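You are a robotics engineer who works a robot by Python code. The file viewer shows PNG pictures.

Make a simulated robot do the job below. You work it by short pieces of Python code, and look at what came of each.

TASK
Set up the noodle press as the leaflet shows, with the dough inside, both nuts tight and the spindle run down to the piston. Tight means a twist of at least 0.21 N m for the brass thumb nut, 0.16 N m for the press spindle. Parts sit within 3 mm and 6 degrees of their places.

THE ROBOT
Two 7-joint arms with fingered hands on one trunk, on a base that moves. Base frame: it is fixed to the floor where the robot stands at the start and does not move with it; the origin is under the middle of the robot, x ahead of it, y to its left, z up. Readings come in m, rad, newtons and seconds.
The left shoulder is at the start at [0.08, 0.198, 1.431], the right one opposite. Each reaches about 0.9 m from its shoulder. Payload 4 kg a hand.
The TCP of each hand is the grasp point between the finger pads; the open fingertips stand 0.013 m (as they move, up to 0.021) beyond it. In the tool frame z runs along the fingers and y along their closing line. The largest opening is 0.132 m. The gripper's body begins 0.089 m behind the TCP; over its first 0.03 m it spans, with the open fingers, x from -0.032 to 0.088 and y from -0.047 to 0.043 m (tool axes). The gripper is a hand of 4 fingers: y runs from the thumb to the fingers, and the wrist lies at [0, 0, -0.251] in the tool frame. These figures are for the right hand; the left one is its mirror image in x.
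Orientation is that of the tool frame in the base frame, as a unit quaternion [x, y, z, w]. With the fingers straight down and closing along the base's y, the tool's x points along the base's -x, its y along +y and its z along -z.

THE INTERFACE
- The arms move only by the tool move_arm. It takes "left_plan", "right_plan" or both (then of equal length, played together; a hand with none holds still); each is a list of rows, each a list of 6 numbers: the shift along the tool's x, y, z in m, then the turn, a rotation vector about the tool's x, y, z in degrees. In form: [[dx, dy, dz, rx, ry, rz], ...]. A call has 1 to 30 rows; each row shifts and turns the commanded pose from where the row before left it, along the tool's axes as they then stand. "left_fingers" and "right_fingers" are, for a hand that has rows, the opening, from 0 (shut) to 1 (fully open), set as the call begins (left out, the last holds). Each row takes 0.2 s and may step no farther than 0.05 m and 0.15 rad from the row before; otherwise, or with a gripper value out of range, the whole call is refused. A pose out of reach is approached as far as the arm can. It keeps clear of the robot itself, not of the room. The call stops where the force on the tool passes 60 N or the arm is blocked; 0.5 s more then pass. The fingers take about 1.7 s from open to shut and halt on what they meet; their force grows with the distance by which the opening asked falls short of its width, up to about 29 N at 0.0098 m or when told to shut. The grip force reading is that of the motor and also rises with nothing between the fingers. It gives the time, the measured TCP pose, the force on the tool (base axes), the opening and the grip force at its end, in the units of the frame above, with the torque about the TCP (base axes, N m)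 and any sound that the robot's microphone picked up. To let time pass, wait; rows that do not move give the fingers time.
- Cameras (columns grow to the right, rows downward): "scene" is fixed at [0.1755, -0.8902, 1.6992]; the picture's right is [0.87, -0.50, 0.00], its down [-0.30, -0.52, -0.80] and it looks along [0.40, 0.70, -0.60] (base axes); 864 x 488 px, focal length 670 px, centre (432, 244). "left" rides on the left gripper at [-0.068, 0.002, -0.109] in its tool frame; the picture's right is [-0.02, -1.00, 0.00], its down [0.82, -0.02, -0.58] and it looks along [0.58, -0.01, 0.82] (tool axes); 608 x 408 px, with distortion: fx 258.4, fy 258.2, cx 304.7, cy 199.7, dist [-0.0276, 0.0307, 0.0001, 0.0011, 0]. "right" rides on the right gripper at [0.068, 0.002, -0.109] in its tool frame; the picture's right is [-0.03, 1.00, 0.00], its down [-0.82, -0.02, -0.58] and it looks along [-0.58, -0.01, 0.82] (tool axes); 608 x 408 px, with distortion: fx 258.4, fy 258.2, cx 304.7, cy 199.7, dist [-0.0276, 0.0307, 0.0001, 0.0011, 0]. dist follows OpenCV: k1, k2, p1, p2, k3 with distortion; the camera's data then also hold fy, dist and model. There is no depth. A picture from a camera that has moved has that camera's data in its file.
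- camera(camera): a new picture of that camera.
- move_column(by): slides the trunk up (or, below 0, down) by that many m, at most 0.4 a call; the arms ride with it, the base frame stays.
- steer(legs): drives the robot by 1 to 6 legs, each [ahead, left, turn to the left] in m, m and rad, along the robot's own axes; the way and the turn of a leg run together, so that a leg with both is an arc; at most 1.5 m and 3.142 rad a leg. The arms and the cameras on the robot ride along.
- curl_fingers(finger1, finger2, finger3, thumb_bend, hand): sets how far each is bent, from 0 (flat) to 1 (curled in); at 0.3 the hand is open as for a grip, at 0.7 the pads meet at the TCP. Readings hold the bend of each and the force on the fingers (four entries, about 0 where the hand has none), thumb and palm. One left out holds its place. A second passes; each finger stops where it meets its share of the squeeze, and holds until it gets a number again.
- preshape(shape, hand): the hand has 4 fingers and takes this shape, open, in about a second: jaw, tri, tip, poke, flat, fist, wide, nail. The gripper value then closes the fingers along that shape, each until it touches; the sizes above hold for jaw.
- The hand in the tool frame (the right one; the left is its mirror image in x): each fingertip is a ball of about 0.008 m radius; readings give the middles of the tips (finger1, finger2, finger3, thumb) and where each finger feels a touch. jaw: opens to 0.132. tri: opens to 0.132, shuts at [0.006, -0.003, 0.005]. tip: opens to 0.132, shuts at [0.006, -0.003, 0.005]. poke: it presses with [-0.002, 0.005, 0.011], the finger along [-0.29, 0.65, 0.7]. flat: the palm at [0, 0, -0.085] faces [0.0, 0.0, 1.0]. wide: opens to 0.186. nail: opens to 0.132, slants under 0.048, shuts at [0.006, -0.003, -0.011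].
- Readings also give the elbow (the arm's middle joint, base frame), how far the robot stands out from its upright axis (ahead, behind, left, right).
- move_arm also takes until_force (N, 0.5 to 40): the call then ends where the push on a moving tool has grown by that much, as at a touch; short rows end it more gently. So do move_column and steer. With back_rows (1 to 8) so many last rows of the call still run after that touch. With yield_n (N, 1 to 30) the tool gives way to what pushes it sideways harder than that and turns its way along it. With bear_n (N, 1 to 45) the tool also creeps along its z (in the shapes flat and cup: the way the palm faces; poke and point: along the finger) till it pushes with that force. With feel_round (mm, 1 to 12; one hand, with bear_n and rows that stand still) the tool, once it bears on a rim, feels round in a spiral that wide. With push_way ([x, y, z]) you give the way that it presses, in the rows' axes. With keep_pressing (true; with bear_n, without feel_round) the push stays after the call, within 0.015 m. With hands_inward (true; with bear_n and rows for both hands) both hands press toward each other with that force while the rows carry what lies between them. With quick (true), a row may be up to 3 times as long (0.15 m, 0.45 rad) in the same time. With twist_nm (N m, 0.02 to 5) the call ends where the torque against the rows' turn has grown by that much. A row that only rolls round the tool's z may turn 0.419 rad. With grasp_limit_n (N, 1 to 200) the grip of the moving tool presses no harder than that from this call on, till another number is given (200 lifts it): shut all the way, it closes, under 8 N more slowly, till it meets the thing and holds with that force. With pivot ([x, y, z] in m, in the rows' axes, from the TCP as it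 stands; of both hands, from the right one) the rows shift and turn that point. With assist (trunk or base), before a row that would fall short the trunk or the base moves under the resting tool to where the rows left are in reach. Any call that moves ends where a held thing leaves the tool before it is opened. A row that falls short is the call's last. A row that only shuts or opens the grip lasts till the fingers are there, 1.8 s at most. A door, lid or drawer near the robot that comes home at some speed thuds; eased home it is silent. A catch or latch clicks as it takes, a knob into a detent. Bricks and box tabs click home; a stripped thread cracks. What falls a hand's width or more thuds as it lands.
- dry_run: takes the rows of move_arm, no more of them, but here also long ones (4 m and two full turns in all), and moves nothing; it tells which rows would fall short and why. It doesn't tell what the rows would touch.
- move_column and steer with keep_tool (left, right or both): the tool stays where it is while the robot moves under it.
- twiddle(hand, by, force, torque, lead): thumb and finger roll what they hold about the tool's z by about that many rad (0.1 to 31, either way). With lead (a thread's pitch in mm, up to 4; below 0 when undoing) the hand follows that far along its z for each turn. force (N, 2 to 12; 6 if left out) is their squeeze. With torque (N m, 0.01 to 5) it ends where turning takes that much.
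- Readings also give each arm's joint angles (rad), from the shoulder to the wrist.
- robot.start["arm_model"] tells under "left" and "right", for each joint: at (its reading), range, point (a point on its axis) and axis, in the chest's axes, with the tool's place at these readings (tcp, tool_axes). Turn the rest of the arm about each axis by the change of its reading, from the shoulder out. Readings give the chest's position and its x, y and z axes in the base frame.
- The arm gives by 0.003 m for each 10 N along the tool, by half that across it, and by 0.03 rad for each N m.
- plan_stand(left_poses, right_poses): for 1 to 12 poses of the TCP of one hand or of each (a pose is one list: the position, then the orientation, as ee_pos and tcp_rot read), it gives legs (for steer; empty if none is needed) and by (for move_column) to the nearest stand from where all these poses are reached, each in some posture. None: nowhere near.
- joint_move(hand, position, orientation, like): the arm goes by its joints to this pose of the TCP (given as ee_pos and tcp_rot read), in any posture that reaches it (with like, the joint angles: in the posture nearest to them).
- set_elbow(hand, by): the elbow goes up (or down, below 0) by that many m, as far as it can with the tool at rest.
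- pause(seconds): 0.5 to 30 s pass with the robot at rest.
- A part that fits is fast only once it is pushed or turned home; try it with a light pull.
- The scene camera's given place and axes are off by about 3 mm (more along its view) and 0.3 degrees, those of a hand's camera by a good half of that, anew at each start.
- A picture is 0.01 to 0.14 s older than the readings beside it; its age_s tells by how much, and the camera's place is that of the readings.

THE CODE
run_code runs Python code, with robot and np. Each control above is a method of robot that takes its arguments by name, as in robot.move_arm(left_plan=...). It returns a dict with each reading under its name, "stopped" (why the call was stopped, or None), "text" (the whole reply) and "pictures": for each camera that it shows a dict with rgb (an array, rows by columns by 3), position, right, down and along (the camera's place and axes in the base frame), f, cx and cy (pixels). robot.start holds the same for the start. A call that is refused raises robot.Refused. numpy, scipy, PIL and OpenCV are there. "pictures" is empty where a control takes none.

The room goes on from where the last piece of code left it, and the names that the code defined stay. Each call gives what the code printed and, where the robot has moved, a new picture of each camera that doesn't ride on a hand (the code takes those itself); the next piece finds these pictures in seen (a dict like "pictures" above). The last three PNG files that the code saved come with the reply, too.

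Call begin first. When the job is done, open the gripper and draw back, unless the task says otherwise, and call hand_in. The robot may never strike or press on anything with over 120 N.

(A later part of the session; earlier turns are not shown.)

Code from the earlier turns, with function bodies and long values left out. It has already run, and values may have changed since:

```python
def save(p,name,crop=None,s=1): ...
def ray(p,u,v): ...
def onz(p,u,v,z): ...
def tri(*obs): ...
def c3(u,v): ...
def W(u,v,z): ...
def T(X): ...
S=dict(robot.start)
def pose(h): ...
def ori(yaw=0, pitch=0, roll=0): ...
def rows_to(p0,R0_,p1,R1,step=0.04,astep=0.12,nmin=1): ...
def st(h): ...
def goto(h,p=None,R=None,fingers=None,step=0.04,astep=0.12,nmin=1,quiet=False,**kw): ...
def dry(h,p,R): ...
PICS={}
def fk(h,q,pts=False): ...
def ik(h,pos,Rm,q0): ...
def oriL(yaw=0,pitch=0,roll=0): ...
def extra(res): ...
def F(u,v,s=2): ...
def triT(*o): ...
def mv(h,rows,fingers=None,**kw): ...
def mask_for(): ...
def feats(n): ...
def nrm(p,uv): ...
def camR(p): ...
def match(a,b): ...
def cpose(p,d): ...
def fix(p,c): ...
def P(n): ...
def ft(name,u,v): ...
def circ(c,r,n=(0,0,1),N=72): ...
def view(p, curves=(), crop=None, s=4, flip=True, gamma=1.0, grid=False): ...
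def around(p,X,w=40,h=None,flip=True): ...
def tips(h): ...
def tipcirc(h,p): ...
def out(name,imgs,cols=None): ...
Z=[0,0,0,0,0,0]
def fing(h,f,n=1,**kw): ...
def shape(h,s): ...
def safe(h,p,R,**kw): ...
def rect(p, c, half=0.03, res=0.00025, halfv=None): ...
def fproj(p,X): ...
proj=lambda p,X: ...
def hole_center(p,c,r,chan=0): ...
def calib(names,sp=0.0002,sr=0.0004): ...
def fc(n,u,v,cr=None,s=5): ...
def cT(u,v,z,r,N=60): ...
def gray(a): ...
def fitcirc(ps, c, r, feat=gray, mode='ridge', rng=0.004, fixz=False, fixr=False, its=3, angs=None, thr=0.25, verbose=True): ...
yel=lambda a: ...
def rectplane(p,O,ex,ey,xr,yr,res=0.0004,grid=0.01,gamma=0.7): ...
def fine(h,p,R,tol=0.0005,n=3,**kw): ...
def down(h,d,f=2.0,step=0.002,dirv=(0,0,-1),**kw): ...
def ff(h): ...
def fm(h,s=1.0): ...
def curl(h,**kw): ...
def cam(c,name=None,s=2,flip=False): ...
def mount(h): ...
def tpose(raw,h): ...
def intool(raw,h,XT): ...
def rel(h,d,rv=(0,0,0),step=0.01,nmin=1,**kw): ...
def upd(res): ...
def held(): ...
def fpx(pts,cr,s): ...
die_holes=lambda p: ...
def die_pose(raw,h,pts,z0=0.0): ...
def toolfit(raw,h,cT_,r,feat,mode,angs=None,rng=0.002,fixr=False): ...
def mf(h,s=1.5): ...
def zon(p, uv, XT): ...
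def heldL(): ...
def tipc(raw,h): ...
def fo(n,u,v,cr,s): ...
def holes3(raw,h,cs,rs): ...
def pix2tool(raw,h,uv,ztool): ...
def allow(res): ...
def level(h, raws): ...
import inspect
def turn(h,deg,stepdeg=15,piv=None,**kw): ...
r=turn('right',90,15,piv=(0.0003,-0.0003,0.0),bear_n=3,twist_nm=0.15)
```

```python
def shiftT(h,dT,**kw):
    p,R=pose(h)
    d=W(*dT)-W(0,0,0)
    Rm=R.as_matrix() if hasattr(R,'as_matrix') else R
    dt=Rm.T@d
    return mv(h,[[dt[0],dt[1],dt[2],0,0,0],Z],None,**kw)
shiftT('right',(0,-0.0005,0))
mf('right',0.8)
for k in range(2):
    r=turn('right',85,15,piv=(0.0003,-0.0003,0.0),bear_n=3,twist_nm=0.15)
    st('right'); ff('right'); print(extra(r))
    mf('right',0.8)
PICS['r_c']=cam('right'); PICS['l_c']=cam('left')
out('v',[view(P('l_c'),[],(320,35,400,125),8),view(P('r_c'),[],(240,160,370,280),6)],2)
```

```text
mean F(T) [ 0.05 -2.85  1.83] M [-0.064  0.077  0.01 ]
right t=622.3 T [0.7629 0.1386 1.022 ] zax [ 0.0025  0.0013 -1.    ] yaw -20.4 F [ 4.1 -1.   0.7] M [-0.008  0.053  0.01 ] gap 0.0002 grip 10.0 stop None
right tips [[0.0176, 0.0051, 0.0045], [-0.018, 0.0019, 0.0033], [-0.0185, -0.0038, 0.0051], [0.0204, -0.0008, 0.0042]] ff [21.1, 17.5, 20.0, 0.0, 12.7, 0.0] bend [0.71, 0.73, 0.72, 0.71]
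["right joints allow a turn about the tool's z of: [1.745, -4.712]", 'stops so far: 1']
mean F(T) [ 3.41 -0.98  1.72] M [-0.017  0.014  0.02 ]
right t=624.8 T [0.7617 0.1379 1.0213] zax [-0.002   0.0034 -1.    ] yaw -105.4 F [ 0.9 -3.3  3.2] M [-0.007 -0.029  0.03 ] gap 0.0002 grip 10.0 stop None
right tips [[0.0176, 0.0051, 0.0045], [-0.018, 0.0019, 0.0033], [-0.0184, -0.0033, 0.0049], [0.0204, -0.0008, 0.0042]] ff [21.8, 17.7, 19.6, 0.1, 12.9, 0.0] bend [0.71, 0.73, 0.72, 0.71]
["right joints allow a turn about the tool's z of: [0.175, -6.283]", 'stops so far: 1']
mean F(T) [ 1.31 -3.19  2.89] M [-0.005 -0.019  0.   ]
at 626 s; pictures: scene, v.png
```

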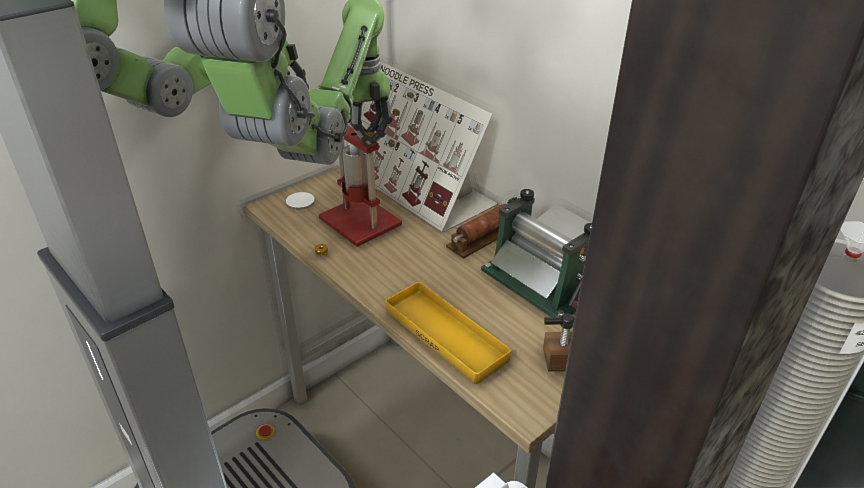

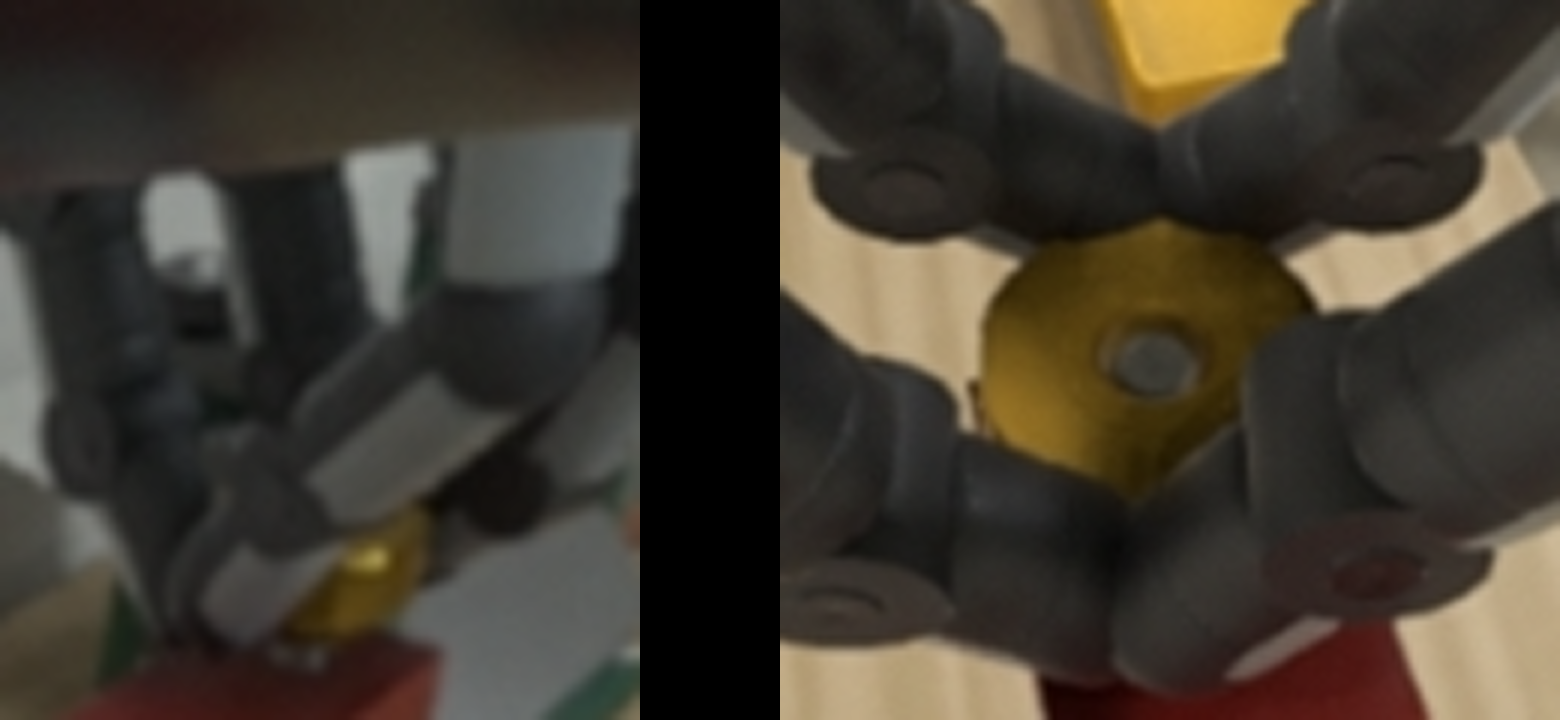

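```python
for k in range(3):
    mv('right',[[0,0,-0.0008,0,0,0],Z],None)
    mf('right',0.8); st('right')
```

```text
mean F(T) [ 1.54 -2.58  1.17] M [ 0.003 -0.032  0.02 ]
right t=626.8 T [0.7617 0.1379 1.0214] zax [-0.0048  0.0042 -1.    ] yaw -105.4 F [ 1.9 -2.5  1. ] M [ 0.003 -0.032  0.02 ] gap 0.0002 grip 10.0 stop None
mean F(T) [ 1.37 -2.49  1.37] M [-0.002 -0.01   0.04 ]
right t=628.1 T [0.7617 0.1379 1.0214] zax [-0.0048  0.0042 -1.    ] yaw -105.4 F [ 2.3 -2.9  1.1] M [-0.002 -0.01   0.04 ] gap 0.0002 grip 10.1 stop None
mean F(T) [ 2.35 -2.26 -1.42] M [ 0.    -0.041  0.05 ]
right t=629.4 T [0.7616 0.1379 1.0216] zax [-0.0058  0.0059 -1.    ] yaw -105.3 F [ 3.2 -2.3  0. ] M [ 0.    -0.041  0.05 ] gap 0.0002 grip 9.8 stop None
at 629 s; pictures: scene
```

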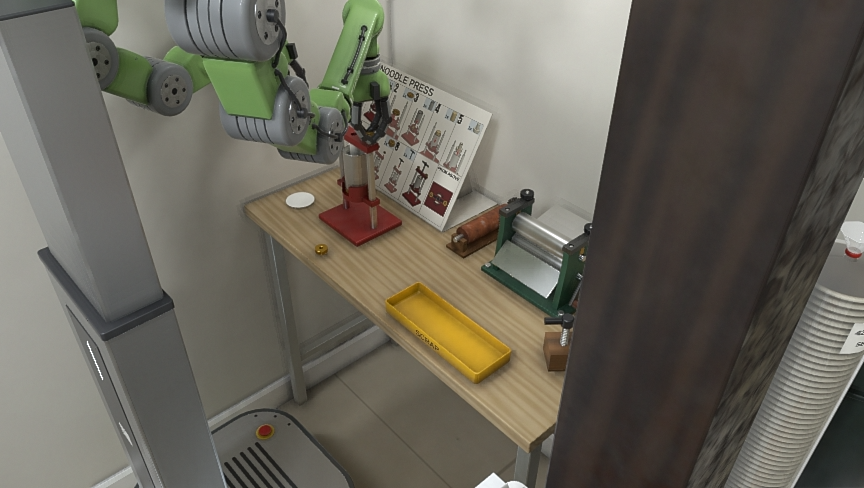

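```python
mv('right',[[0,0,-0.001,0,0,0],Z],None)
mf('right',0.8); st('right')
```

```text
mean F(T) [ 2.62 -1.48 -3.07] M [ 0.005 -0.063  0.02 ]
right t=630.7 T [0.7616 0.1378 1.0217] zax [-0.0058  0.0059 -1.    ] yaw -105.3 F [ 3.1 -1.3 -2.7] M [ 0.005 -0.063  0.02 ] gap 0.0002 grip 10.1 stop None
at 631 s; pictures: scene
```

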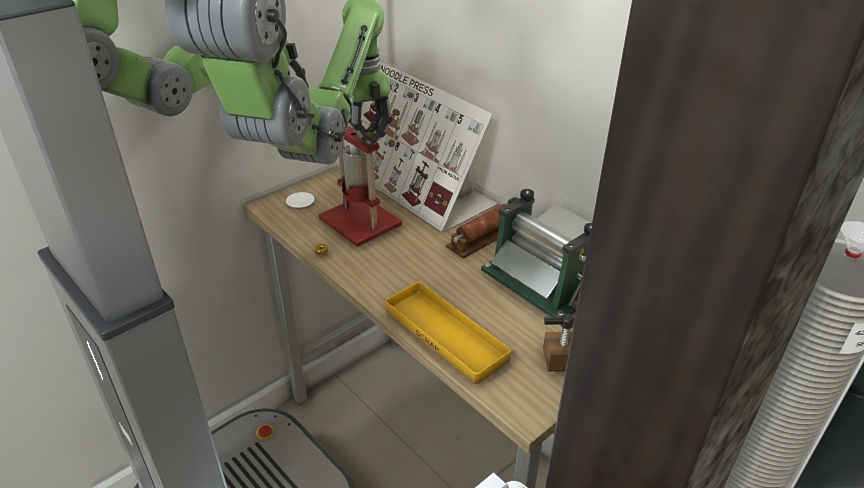

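```python
mv('right',[[0,0,0.0015,0,0,0],Z],None)
mf('right',0.8)
fing('right',0.27,2)
st('right'); ff('right'); mf('right',0.6)
r=turn('right',-350,23)
st('right'); print(extra(r))
PICS['r_d']=cam('right'); PICS['l_d']=cam('left')
out('v',[view(P('l_d'),[],(320,35,400,125),8),view(P('r_d'),[],(240,160,370,280),6)],2)
```

```text
mean F(T) [ 2.2  -2.34  0.17] M [ 0.005 -0.022  0.02 ]
right t=633.3 T [0.7607 0.1382 1.0204] zax [-0.0038  0.0024 -1.    ] yaw -105.1 F [ 0.2  0.5 -0.8] M [-0.007  0.012 -0.02 ] gap 0.0372 grip 0.1 stop None
right tips [[0.0177, 0.0254, 0.0051], [-0.0185, 0.0255, 0.0047], [-0.0177, -0.0263, 0.005], [0.0185, -0.0265, 0.0053]] ff [0.1, 0.1, 0.0, 0.1, 0.0, 0.0] bend [0.59, 0.59, 0.59, 0.59]
mean F(T) [-0.16  0.2  -0.28] M [0.005 0.019 0.   ]
right t=637.6 T [0.7593 0.1381 1.0214] zax [-0.0036 -0.0018 -1.    ] yaw -114.5 F [0.2 0.3 0.9] M [-0.039  0.009  0.   ] gap 0.0372 grip 0.0 stop None
["right joints allow a turn about the tool's z of: [6.283, -0.175]", 'stops so far: 1']
at 638 s; pictures: scene, v.png
```

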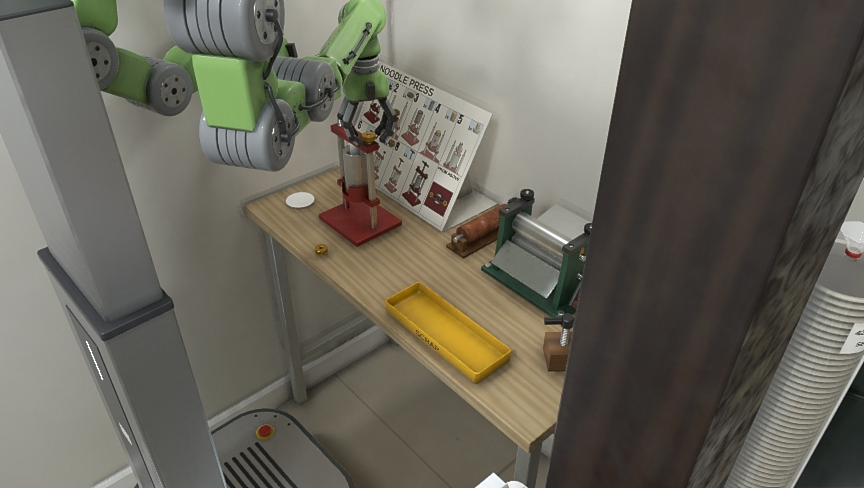

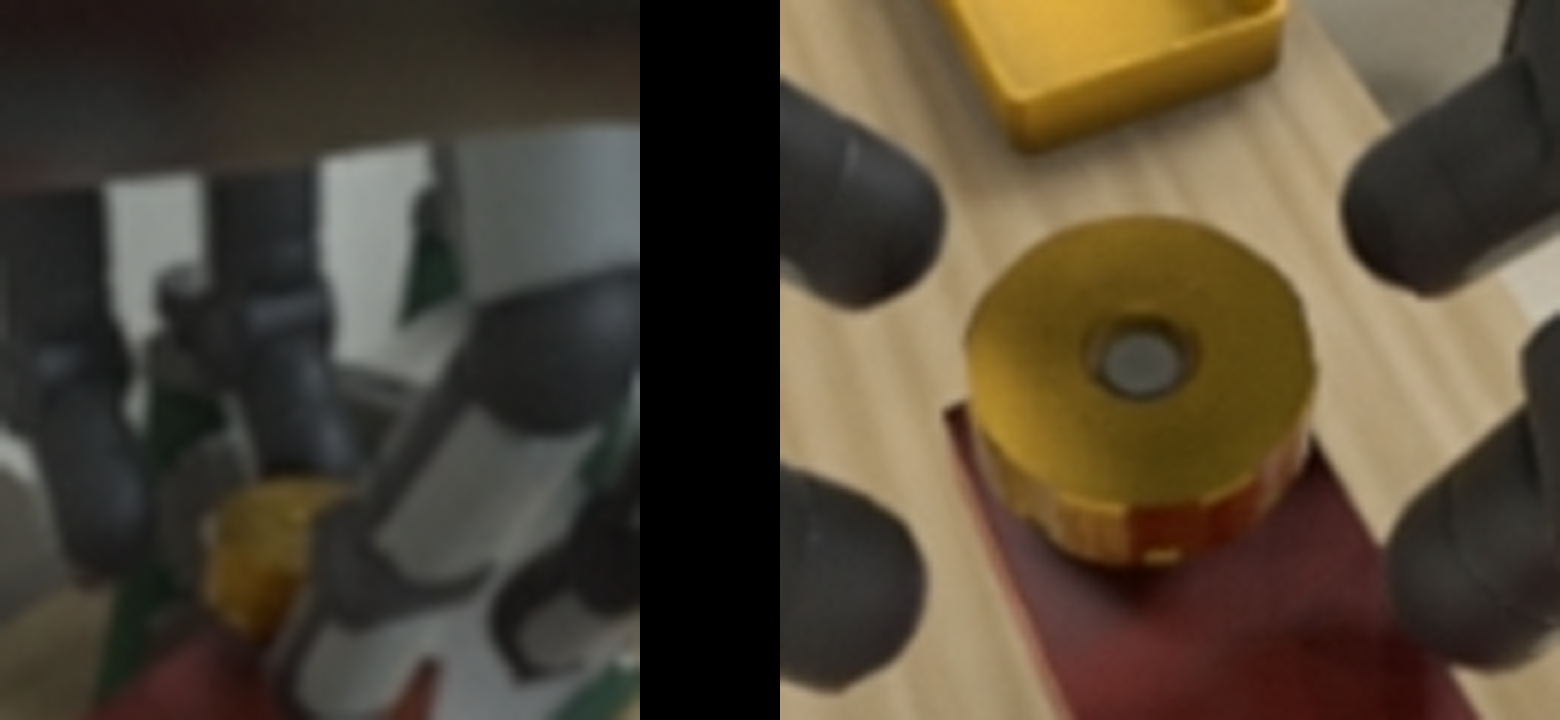

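```python
shiftT('right',(0.0015,-0.0006,0))
r=mv('right',[Z]*3,0.0,grasp_limit_n=10)
st('right'); ff('right'); mf('right',0.8)
for k in range(4):
    r=turn('right',87,15,piv=(0.0003,-0.0003,0.0),bear_n=2,twist_nm=0.15)
    st('right'); print(extra(r)[:1], r['stopped'])
    if r['stopped']: break
ff('right'); mf('right',0.8)
PICS['r_e']=cam('right'); PICS['l_e']=cam('left')
out('v',[view(P('l_e'),[],(320,35,400,125),8),view(P('r_e'),[],(240,160,370,280),6)],2)
```

```text
right t=640.2 T [0.7614 0.1384 1.0219] zax [-0.0027  0.0009 -1.    ] yaw -114.8 F [-1.3  2.3  0. ] M [ 0.01  -0.002  0.04 ] gap 0.0001 grip 10.3 stop None
right tips [[0.0184, 0.0071, 0.0067], [-0.0173, 0.0071, 0.0058], [-0.0184, -0.0072, 0.0074], [0.0192, -0.0068, 0.0062]] ff [4.8, 3.4, 4.4, 0.0, 4.9, 0.0] bend [0.7, 0.7, 0.7, 0.7]
mean F(T) [-1.16  1.04 -0.06] M [0.075 0.013 0.01 ]
right t=642.7 T [0.7606 0.1388 1.0195] zax [ 0.0031  0.0032 -1.    ] yaw 158.0 F [-3.7  0.7  2. ] M [-0.063 -0.047  0.01 ] gap 0.0001 grip 9.9 stop None
["right joints allow a turn about the tool's z of: [4.887, -1.745]"] None
right t=644.3 T [0.7603 0.1389 1.0194] zax [ 0.0037 -0.0025 -1.    ] yaw 70.9 F [-1.1  0.4  2.2] M [-0.039  0.009  0.04 ] gap 0.0001 grip 10.3 stop None
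["right joints allow a turn about the tool's z of: [3.316, -3.142]"] None
right t=646.0 T [0.7605 0.1385 1.0193] zax [ 0.  0. -1.] yaw -15.9 F [-1.7 -1.   2.2] M [-0.044  0.072  0.02 ] gap 0.0001 grip 9.6 stop None
["right joints allow a turn about the tool's z of: [1.745, -4.712]"] None
right t=647.7 T [0.7618 0.1375 1.0206] zax [-0.0042  0.0068 -1.    ] yaw -103.4 F [-2.1 -1.1  0.9] M [0.032 0.003 0.02 ] gap 0.0001 grip 8.2 stop None
["right joints allow a turn about the tool's z of: [0.349, -6.283]"] None
right tips [[0.0184, 0.0059, 0.0055], [-0.0188, 0.0051, 0.0035], [-0.0179, -0.0039, 0.0046], [0.0205, -0.0054, 0.0058]] ff [15.8, 9.3, 11.8, 0.0, 12.1, 0.1] bend [0.7, 0.71, 0.72, 0.7]
mean F(T) [-2.13 -1.06 -0.02] M [ 0.085 -0.031  0.   ]
at 649 s; pictures: scene, v.png
```

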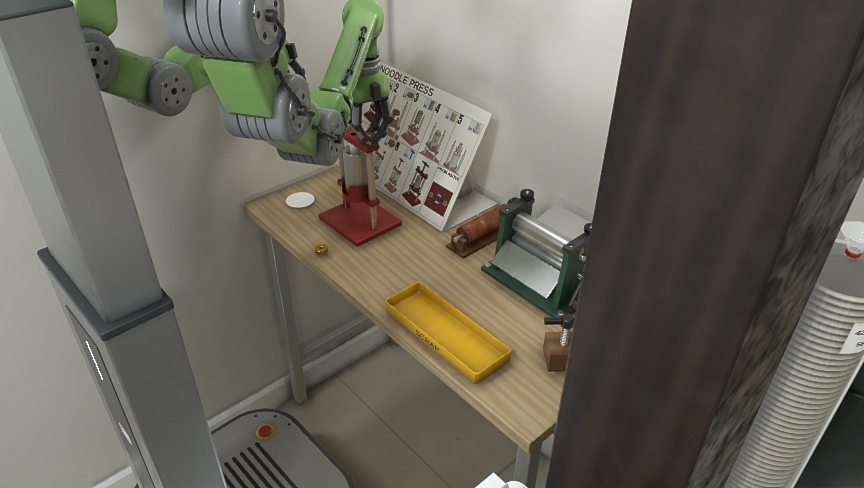

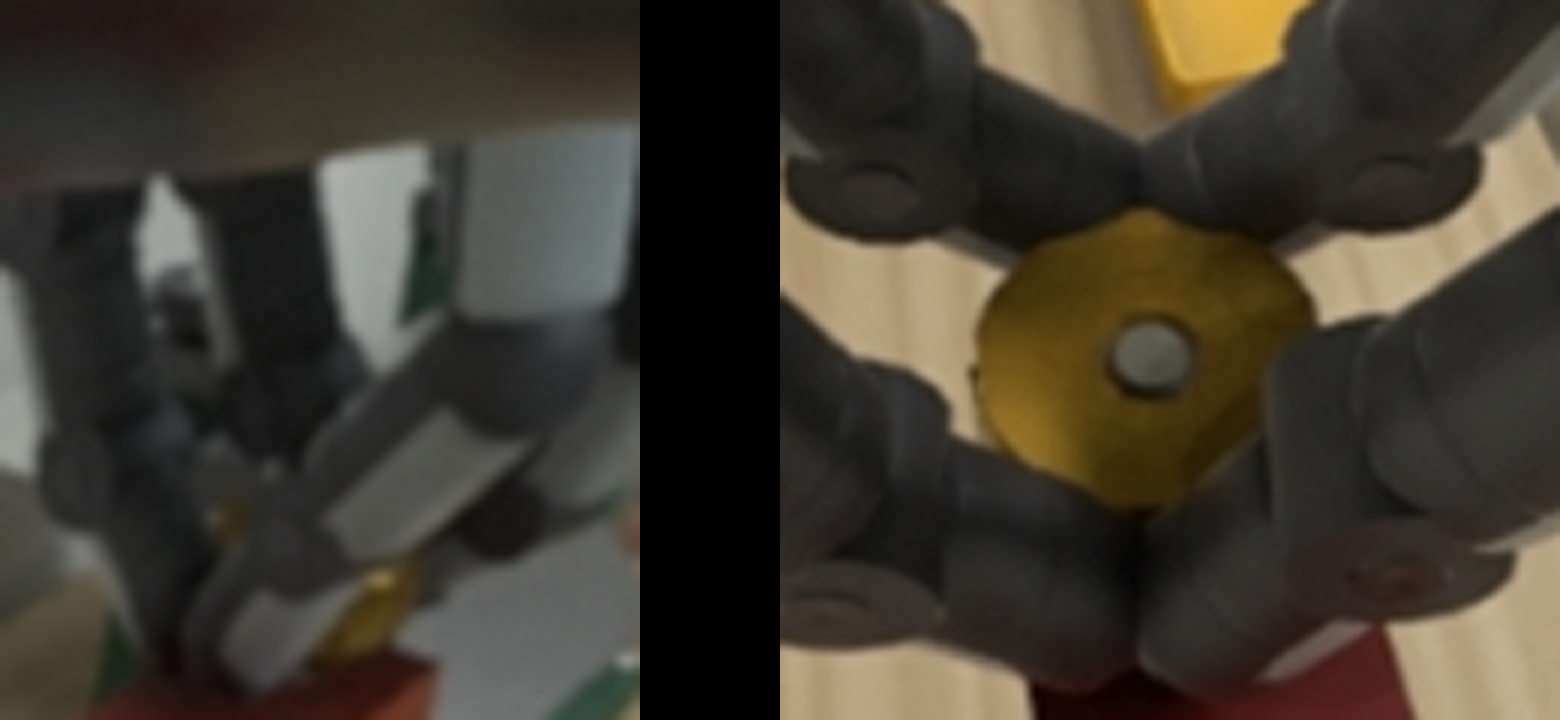

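```python
def Mz(h): return S[h+'_moment'][2]
def rewind(h='right',deg=-348,op=0.27):
    fing(h,op,2)
    r=turn(h,deg,23)
    st(h)
def regrip(h='right',lim=10,fix_=True):
    mv(h,[Z]*3,0.0,grasp_limit_n=lim)
    f=mf(h,0.8)
    if fix_ and np.hypot(f[0],f[1])>1.5:
        d=np.clip(np.array(f[:2])*0.00025,-0.001,0.001)
        shiftT(h,(d[0],d[1],0)); f=mf(h,0.6)
    st(h); ff(h)
def stroke(h='right',n=4,deg=87,tw=0.15,bear=2,stepdeg=15):
    for k in range(n):
        r=turn(h,deg,stepdeg,piv=(0.0002,-0.0002,0.0),bear_n=bear,twist_nm=tw)
        st(h)
        if r['stopped']:
            print(extra(r)); return r
    return None
rewind(); regrip(); r=stroke(); ff('right'); mf('right',0.8)
PICS['r_e']=cam('right'); PICS['l_e']=cam('left')
out('v',[view(P('l_e'),[],(320,35,400,125),8),view(P('r_e'),[],(240,160,370,280),6)],2)
```

```text
right t=653.3 T [0.7608 0.1376 1.0189] zax [ 0.0019  0.0053 -1.    ] yaw -114.8 F [-0.3  0.9 -0.4] M [-0.003  0.032  0.   ] gap 0.036 grip 0.1 stop None
mean F(T) [-1.44 -0.69  0.12] M [-0.022 -0.005  0.01 ]
mean F(T) [-1.91 -0.61 -0.1 ] M [ 0.022  0.005 -0.01 ]
right t=657.9 T [0.7619 0.1373 1.019 ] zax [ 0.0019  0.0053 -1.    ] yaw -114.9 F [-2.7 -0.4  0. ] M [ 0.022  0.005 -0.01 ] gap 0.0 grip 9.6 stop None
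right tips [[0.0169, 0.0066, 0.0053], [-0.0182, 0.006, 0.0044], [-0.0183, -0.0077, 0.0042], [0.0191, -0.0064, 0.0056]] ff [7.0, 8.0, 5.9, 0.0, 8.5, 0.1] bend [0.71, 0.71, 0.7, 0.7]
right t=659.6 T [0.761  0.1382 1.0174] zax [ 0.0031  0.0032 -1.    ] yaw 158.0 F [-3.7 -1.2  2.2] M [-0.019  0.005  0.05 ] gap 0.0 grip 9.7 stop None
right t=661.4 T [0.7609 0.1396 1.0177] zax [ 0.0053  0.0029 -1.    ] yaw 71.0 F [-3.3 -0.5  2. ] M [0.   0.   0.01] gap 0.0 grip 10.4 stop None
right t=663.0 T [0.7613 0.1387 1.0172] zax [ 0.0024  0.0014 -1.    ] yaw -16.0 F [-2.8  0.3  0.7] M [-0.022  0.036  0.04 ] gap 0.0 grip 10.2 stop None
right t=664.7 T [0.7621 0.138  1.018 ] zax [ 0.0006  0.0028 -1.    ] yaw -103.0 F [-2.1 -0.   2.1] M [0.022 0.005 0.05 ] gap 0.0 grip 10.2 stop None
right tips [[0.018, 0.0054, 0.0036], [-0.0181, 0.0037, 0.0031], [-0.0188, -0.0067, 0.0036], [0.0196, -0.0048, 0.0045]] ff [9.7, 10.9, 7.7, 0.1, 8.9, 0.0] bend [0.72, 0.72, 0.71, 0.7]
mean F(T) [-1.61 -0.94  2.43] M [0.036 0.022 0.02 ]
at 666 s; pictures: scene, v.png
```

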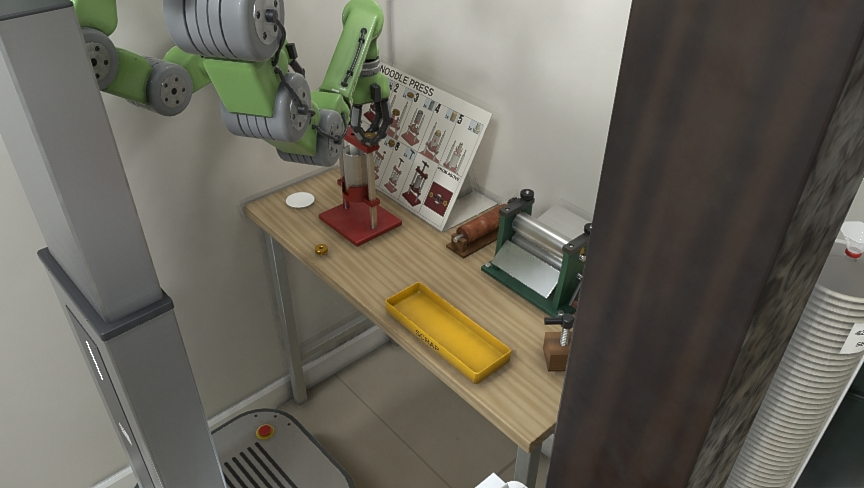

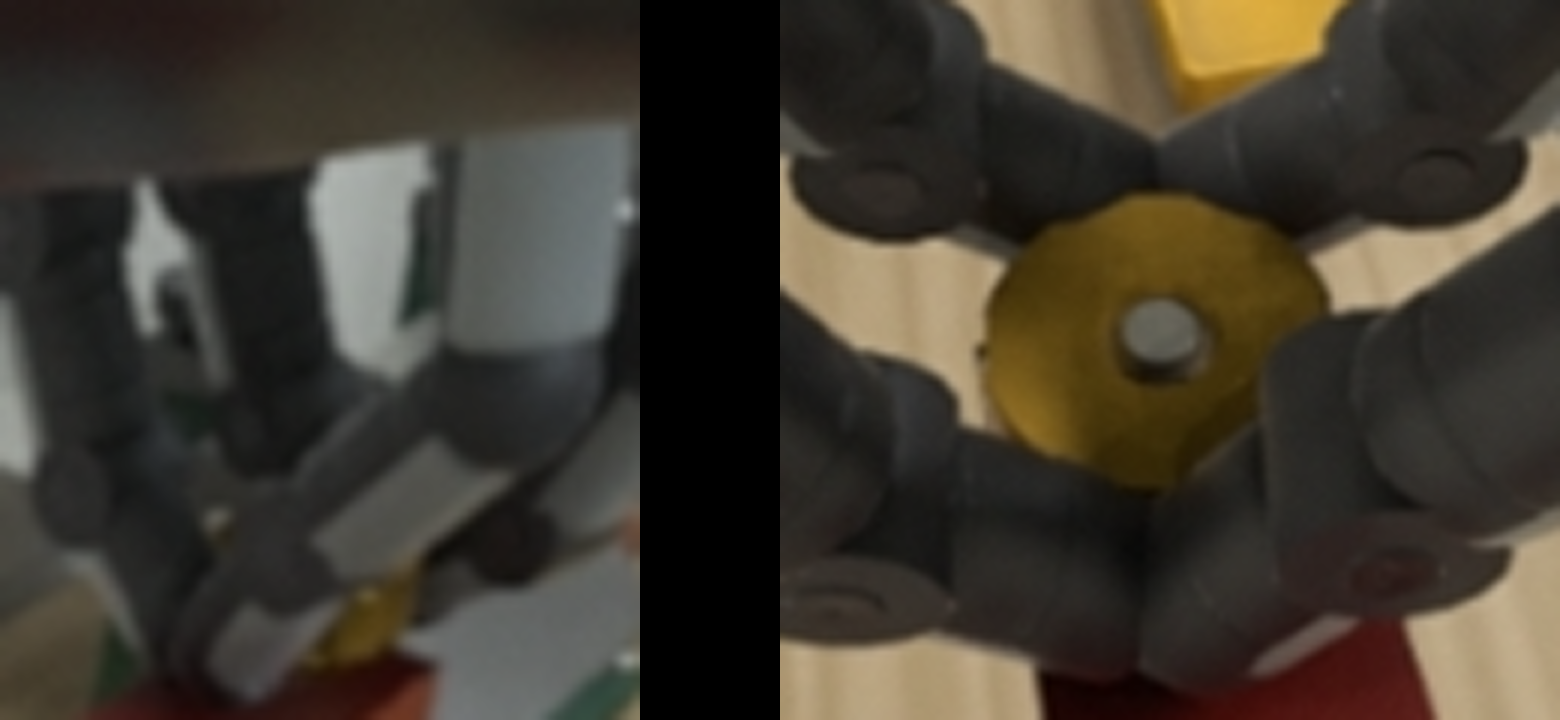

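```python
rewind()
shiftT('right',(-0.0005,0,0.0015))
PICS['r_d']=cam('right'); PICS['l_d']=cam('left')
regrip(); r=stroke(bear=1.2); ff('right'); mf('right',0.8)
PICS['r_e']=cam('right'); PICS['l_e']=cam('left')
out('v',[view(P('r_d'),[],(240,160,370,280),6),view(P('r_e'),[],(240,160,370,280),6)],2)
```

```text
right t=670.4 T [0.7648 0.145  1.0227] zax [ 0.0065  0.0142 -0.9999] yaw -115.6 F [ 6.7 18.1  8.6] M [ 0.219  0.225 -0.64 ] gap 0.0328 grip 0.1 stop None
mean F(T) [ 8.23 17.01  7.48] M [ 0.186  0.13  -0.27 ]
mean F(T) [ 8.53 16.78  6.71] M [ 0.156  0.137 -0.32 ]
right t=675.6 T [0.7667 0.1463 1.0228] zax [ 0.01    0.0115 -0.9999] yaw -114.9 F [ 9.2 17.7  7.1] M [ 0.156  0.137 -0.32 ] gap 0.0064 grip 10.4 stop None
right tips [[0.0182, 0.005, 0.0035], [-0.0181, 0.0086, 0.0057], [-0.0184, -0.024, 0.0032], [0.0192, -0.0063, 0.0036]] ff [0.0, 9.1, 25.6, 0.0, 0.1, 0.0] bend [0.71, 0.7, 0.61, 0.71]
right t=678.5 T [0.7611 0.1399 1.0211] zax [ 0.0025  0.0013 -1.    ] yaw 158.6 F [ 1.5 -1.  -1.1] M [-0.026 -0.025  0.05 ] gap 0.0003 grip 9.9 stop None
right t=680.4 T [0.7623 0.1397 1.0205] zax [ 0.001  -0.0018 -1.    ] yaw 70.7 F [-0.2  1.5  1. ] M [0.   0.   0.05] gap 0.0003 grip 10.1 stop None
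right t=682.0 T [0.7661 0.141  1.02  ] zax [ 0.0014 -0.0024 -1.    ] yaw -16.0 F [4.  0.3 3.9] M [-0.143  0.004  0.12 ] gap 0.0003 grip 10.0 stop None
right t=683.7 T [0.763  0.1384 1.0205] zax [-0.0017 -0.001  -1.    ] yaw -103.3 F [ 0.2 -0.   0.1] M [ 0.042 -0.041  0.   ] gap 0.0003 grip 9.9 stop None
right tips [[0.0181, 0.0051, 0.0052], [-0.0174, -0.0001, 0.0032], [-0.0182, -0.0138, 0.0021], [0.0179, -0.006, 0.0049]] ff [0.0, 0.0, 0.0, 0.0, 0.0, 0.0] bend [0.71, 0.74, 0.68, 0.7]
mean F(T) [ 0.12 -0.13 -0.18] M [-0.005 -0.019  0.02 ]
at 685 s; pictures: scene, v.png
```

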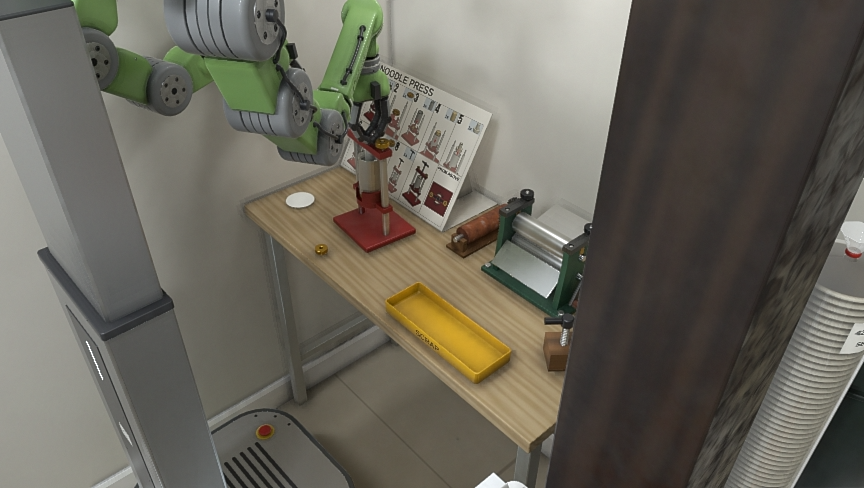

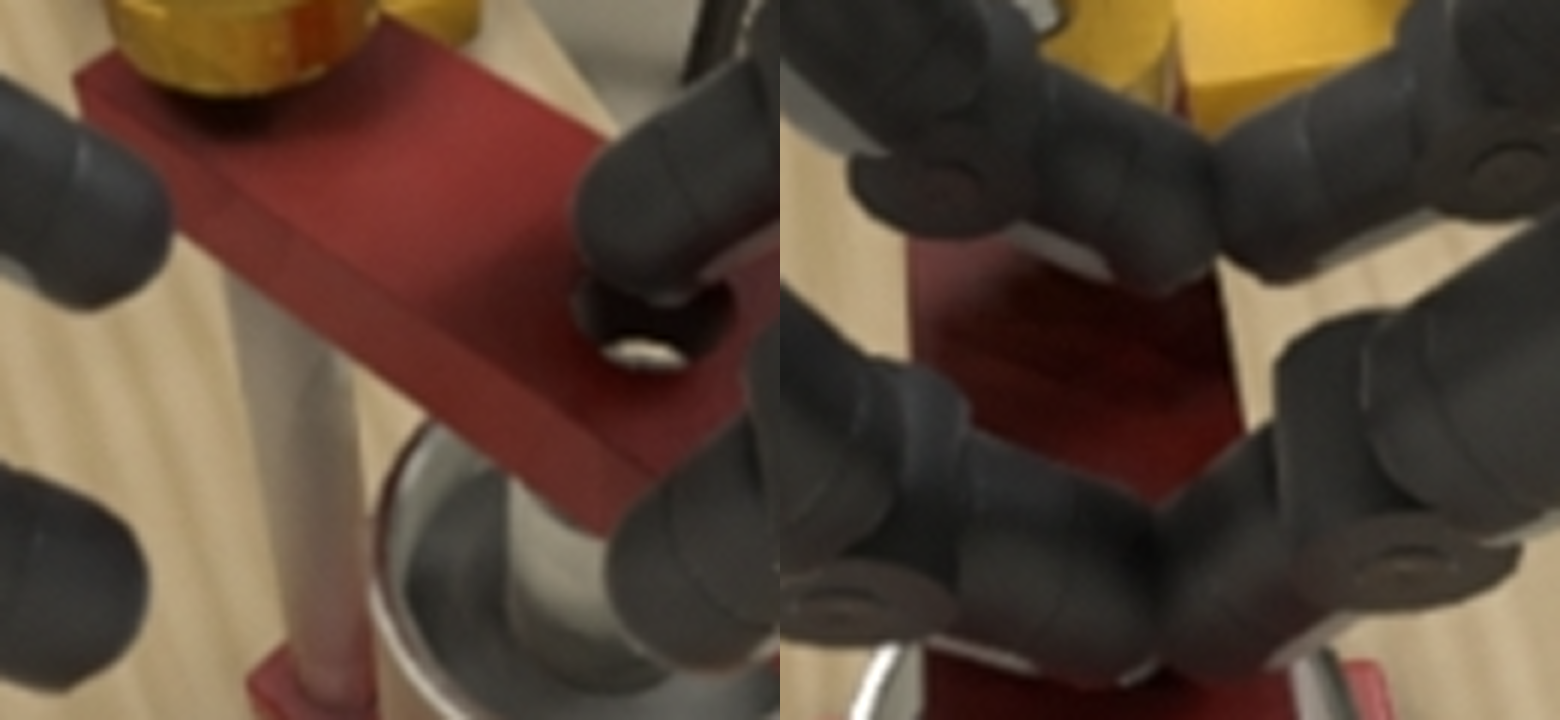

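```python
down('right',-0.03,8,0.005)
st('right')
p,R=pose('right')
rel('right',(0,0,-0.06),step=0.015)
fing('right',0.7,3)
st('right')
PICS['r_f']=cam('right','rf',flip=True); PICS['l_f']=cam('left','lf',flip=True)
```

```text
right t=686.9 T [0.763  0.1384 1.0488] zax [ 0.  0. -1.] yaw -103.0 F [-0.6  1.   0.2] M [0.017 0.027 0.   ] gap 0.0003 grip 9.8 stop None
right t=686.9 T [0.763  0.1384 1.0488] zax [ 0.  0. -1.] yaw -103.0 F [-0.6  1.   0.2] M [0.017 0.027 0.   ] gap 0.0003 grip 9.8 stop None
right t=688.1 T [0.7632 0.1394 1.1099] zax [ 0.  0. -1.] yaw -103.0 F [-0.1 -0.4 -0.1] M [ 0.019 -0.005  0.04 ] gap 0.0003 grip 10.1 stop None
right t=689.7 T [0.7631 0.1393 1.1094] zax [ 0.  0. -1.] yaw -103.0 F [-0.4 -0.4  0.5] M [-0.002 -0.01   0.   ] gap 0.0914 grip 0.1 stop None
at 690 s; pictures: scene, rf.png, lf.png
```

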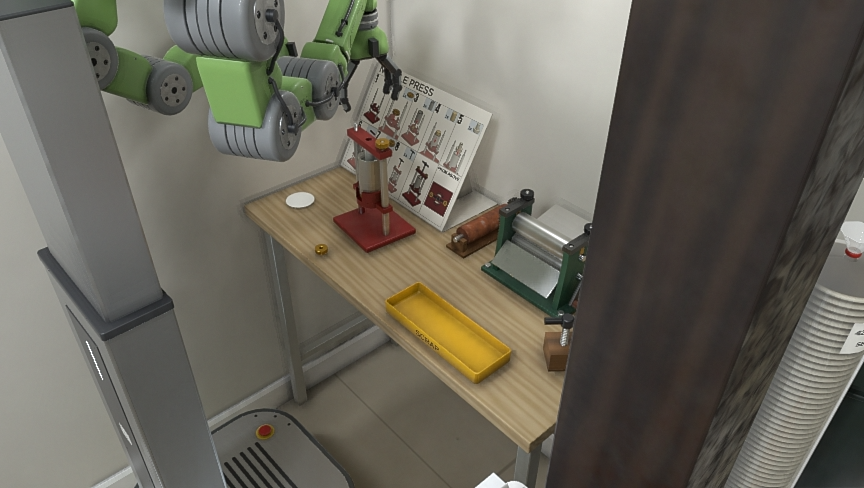

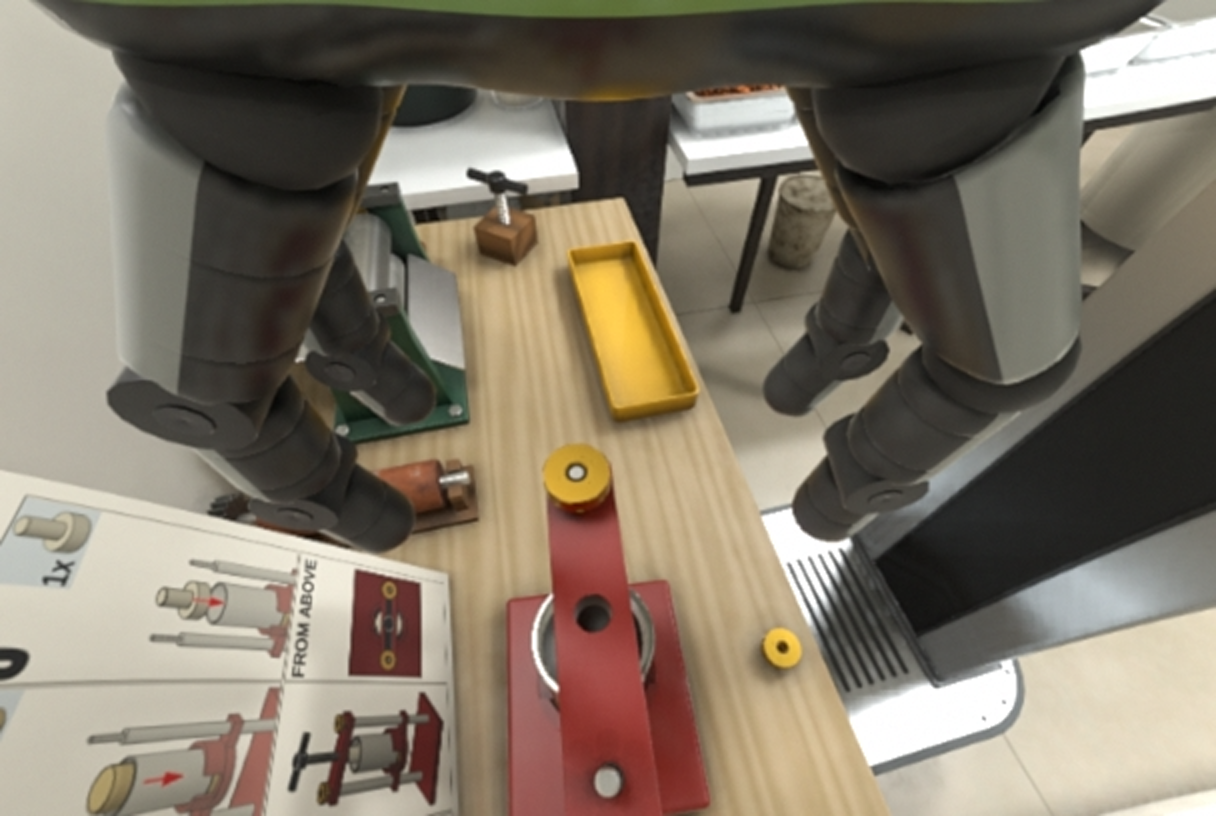

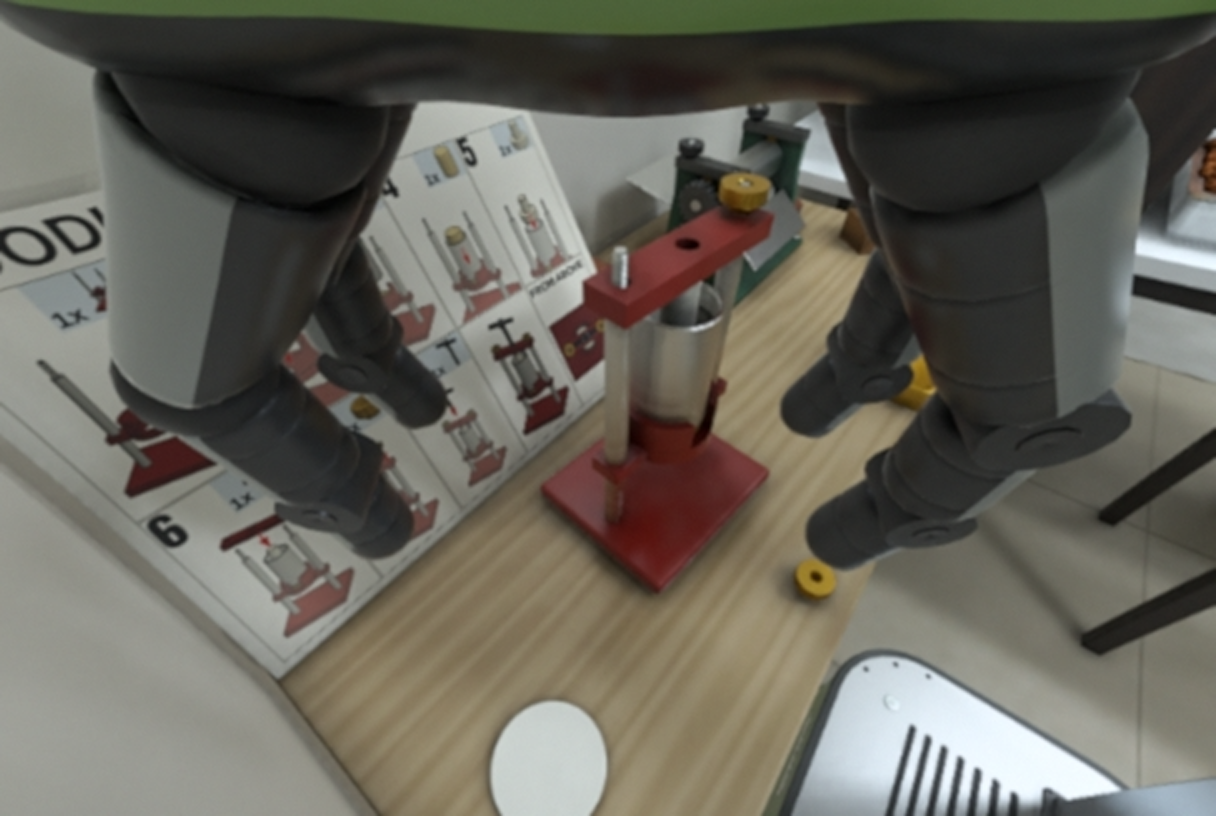

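```python
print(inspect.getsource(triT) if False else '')
a=triT(('r_f',F(576.5,473)),('l_f',F(745,179))) if False else None
import dis
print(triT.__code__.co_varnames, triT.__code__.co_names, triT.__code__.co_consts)
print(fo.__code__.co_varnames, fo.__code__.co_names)
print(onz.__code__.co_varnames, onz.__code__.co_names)
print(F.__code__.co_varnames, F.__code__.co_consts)
out('v',[view(P('l_f'),[],(260,75,400,305),4),view(P('r_f'),[],(240,205,360,408),4.5)],2)
```

```text
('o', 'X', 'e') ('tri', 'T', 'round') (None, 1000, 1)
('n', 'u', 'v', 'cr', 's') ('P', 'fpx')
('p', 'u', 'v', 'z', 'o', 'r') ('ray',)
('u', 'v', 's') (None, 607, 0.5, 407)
at 690 s; pictures: v.png
```

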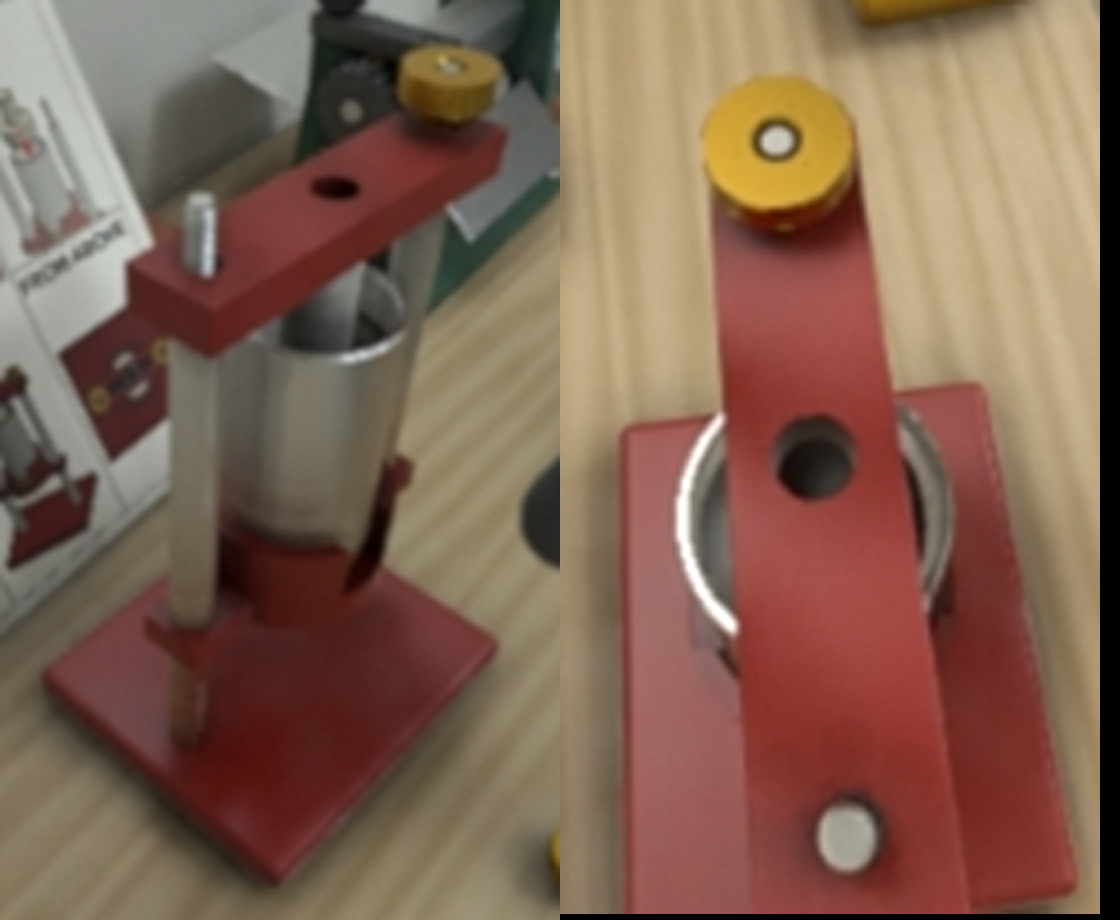

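```python
cl=(260,75,400,305); cr_=(240,205,360,408)
print('nutR',triT(fo('l_f',450,66,cl,4),fo('r_f',776-560,141,cr_,4.5)))
print('studL',triT(fo('l_f',201,197,cl,4),fo('r_f',847-560,838,cr_,4.5)))
print('hole',triT(fo('l_f',335,187,cl,4),fo('r_f',814-560,458,cr_,4.5)))
def oz(n,u,v,cr,s,z):
    o=fo(n,u,v,cr,s)
    return np.round(T(onz(o[0],*np.ravel(o[1:]),z)),4)
for (u,v) in [(44,676),(274,868),(496,643)]:
    try: print('corner',oz('l_f',u,v,cl,4,0.7715))
    except Exception as e: print(e, fo('l_f',u,v,cl,4)[1:])
for (u,v) in [(622-560,428),(982-560,384),(1076-560,885)]:
    try: print('corner',oz('r_f',u,v,cr_,4.5,0.7715))
    except Exception as e: print(e)
```

```text
nutR (array([0.7655, 0.0965, 1.0201]), array([0.1, 0.1]))
studL (array([0.7801, 0.2068, 1.0202]), array([0.1, 0.1]))
hole (array([0.7716, 0.1513, 1.0018]), array([0.2, 0.2]))
corner [0.8492 0.2192 0.7715]
corner [0.7184 0.2341 0.7715]
corner [0.6952 0.082  0.7715]
corner [0.8296 0.064  0.7715]
corner [0.6932 0.0824 0.7715]
corner [0.7143 0.2367 0.7715]
at 690 s; pictures: none, as the robot has not moved
```

```python
full=(0,0,608,408)
for nm,(u,v) in {'rollerstand1':(478,520),'rollerstand2':(474,467),'tray1':(617,415),'tray2':(697,400),'pasta':(468,420),'leaflet corner':(448,572)}.items():
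    print(nm,oz('r_f',u,v,full,2,0.765 if 'tray' not in nm else 0.785))
Rt=ori(82.5,30)
Rm=Rt.as_matrix() if hasattr(Rt,'as_matrix') else Rt
print(type(Rt)); print('x',T(Rm[:,0])-T(np.zeros(3)),'z',T(Rm[:,2])-T(np.zeros(3)))
turn('right',-185,20); st('right')
print(dry('right',W(0.758,0.04,1.11),ori(82.5,0)))
print(dry('right',W(0.758,0.04,0.80),ori(82.5,30)))
```

```text
rollerstand1 [ 0.8462 -0.0185  0.765 ]
rollerstand2 [ 0.8435 -0.077   0.765 ]
tray1 [ 0.6916 -0.089   0.785 ]
tray2 [ 0.6051 -0.0864  0.785 ]
pasta [ 0.8434 -0.1365  0.765 ]
leaflet corner [0.8777 0.0246 0.765 ]
<class 'scipy.spatial.transform._rotation.Rotation'>
x [-0.113  -0.8586 -0.5   ] z [ 0.0653  0.4957 -0.866 ]
right t=692.2 T [0.7619 0.1389 1.1079] zax [-0.0011  0.0017 -1.    ] yaw 82.3 F [-0.6  0.1  0.1] M [-0.037  0.019  0.02 ] gap 0.0914 grip 0.1 stop None
every row is in reach
right fingertips at the last pose, as now bent (base frame): [[0.675, 0.192, 1.106], [0.672, 0.228, 1.106], [0.779, 0.239, 1.107], [0.783, 0.202, 1.107]]
right hand would fall short: row 5, 6 (row 5: joint 5 at its end (1 is at the shoulder); short by 0.036 m and 0.052 rad; another posture of the arm reaches the last pose; with assist the robot looks for a place from which the rows are in reach)
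right fingertips at the last pose, as now bent (base frame): [[0.676, 0.198, 0.788], [0.673, 0.229, 0.806], [0.78, 0.24, 0.806], [0.783, 0.208, 0.788]]
at 692 s; pictures: scene
```

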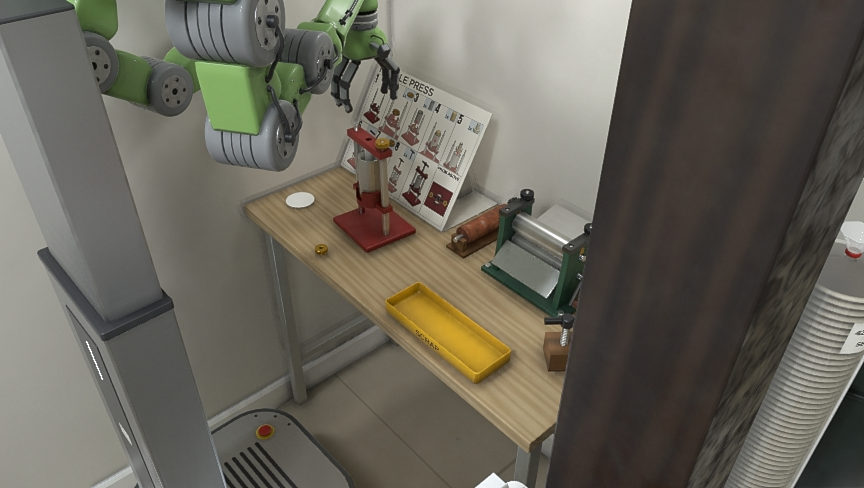

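```python
safe('right',W(0.755,0.0,1.10),ori(82.5,0),fingers=0.6)
safe('right',W(0.755,0.0,0.93),ori(82.5,0))
print(S['right_joint angles'], T(np.array(S['right_elbow'])))
for j in robot.start['arm_model']['right']['joints'] if 'joints' in robot.start['arm_model']['right'] else []:
    print(j['range'])
for pt in (15,20,25,30):
    for v in (0.06,0.12):
        print(pt,v,str(dry('right',W(0.757,v,0.785),ori(85,pt))).split('\n')[0][:200])
```

```text
right t=693.4 T [ 0.755  -0.0012  1.1004] zax [-0.0006  0.0044 -1.    ] yaw 82.3 F [ 0.2 -0.   0.5] M [0.039 0.032 0.01 ] gap 0.077 grip 0.0 stop None
right t=695.5 T [0.7558 0.0017 0.9305] zax [ 0.0028 -0.0005 -1.    ] yaw 82.3 F [-0.1 -0.2  0.8] M [0.002 0.01  0.03 ] gap 0.079 grip 0.1 stop None
[-0.295, -0.225, 1.08, 0.901, 2.375, 2.18, -0.335] [ 0.4604 -0.0881  1.164 ]
15 0.06 every row is in reach
15 0.12 right hand would fall short: row 4 (row 4: joint 5 at its end (1 is at the shoulder); short by 0.011 m and 0.017 rad; another posture of the arm reaches the last pose; with assist the robot looks for 
20 0.06 right hand would fall short: row 3 (row 3: joint 5 at its end (1 is at the shoulder); short by 0.026 m and 0.052 rad; another posture of the arm reaches the last pose; with assist the robot looks for 
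20 0.12 right hand would fall short: row 4 (row 4: joint 5 at its end (1 is at the shoulder); short by 0.039 m and 0.07 rad; another posture of the arm reaches the last pose; with assist the robot looks for a
25 0.06 right hand would fall short: row 3 (row 3: joint 5 at its end (1 is at the shoulder); short by 0.042 m and 0.122 rad; another posture of the arm reaches the last pose; with assist the robot looks for 
25 0.12 right hand would fall short: row 3, 4 (row 3: joint 5 at its end (1 is at the shoulder); short by 0.009 m and 0.017 rad; another posture of the arm reaches the last pose; with assist the robot looks f
30 0.06 right hand would fall short: row 2, 3 (row 2: joint 5 at its end (1 is at the shoulder); short by 0.004 m and 0.017 rad; another posture of the arm reaches the last pose; with assist the robot looks f
30 0.12 right hand would fall short: row 3, 4 (row 3: joint 5 at its end (1 is at the shoulder); short by 0.023 m and 0.07 rad; another posture of the arm reaches the last pose; with assist the robot looks fo
at 696 s; pictures: scene
```

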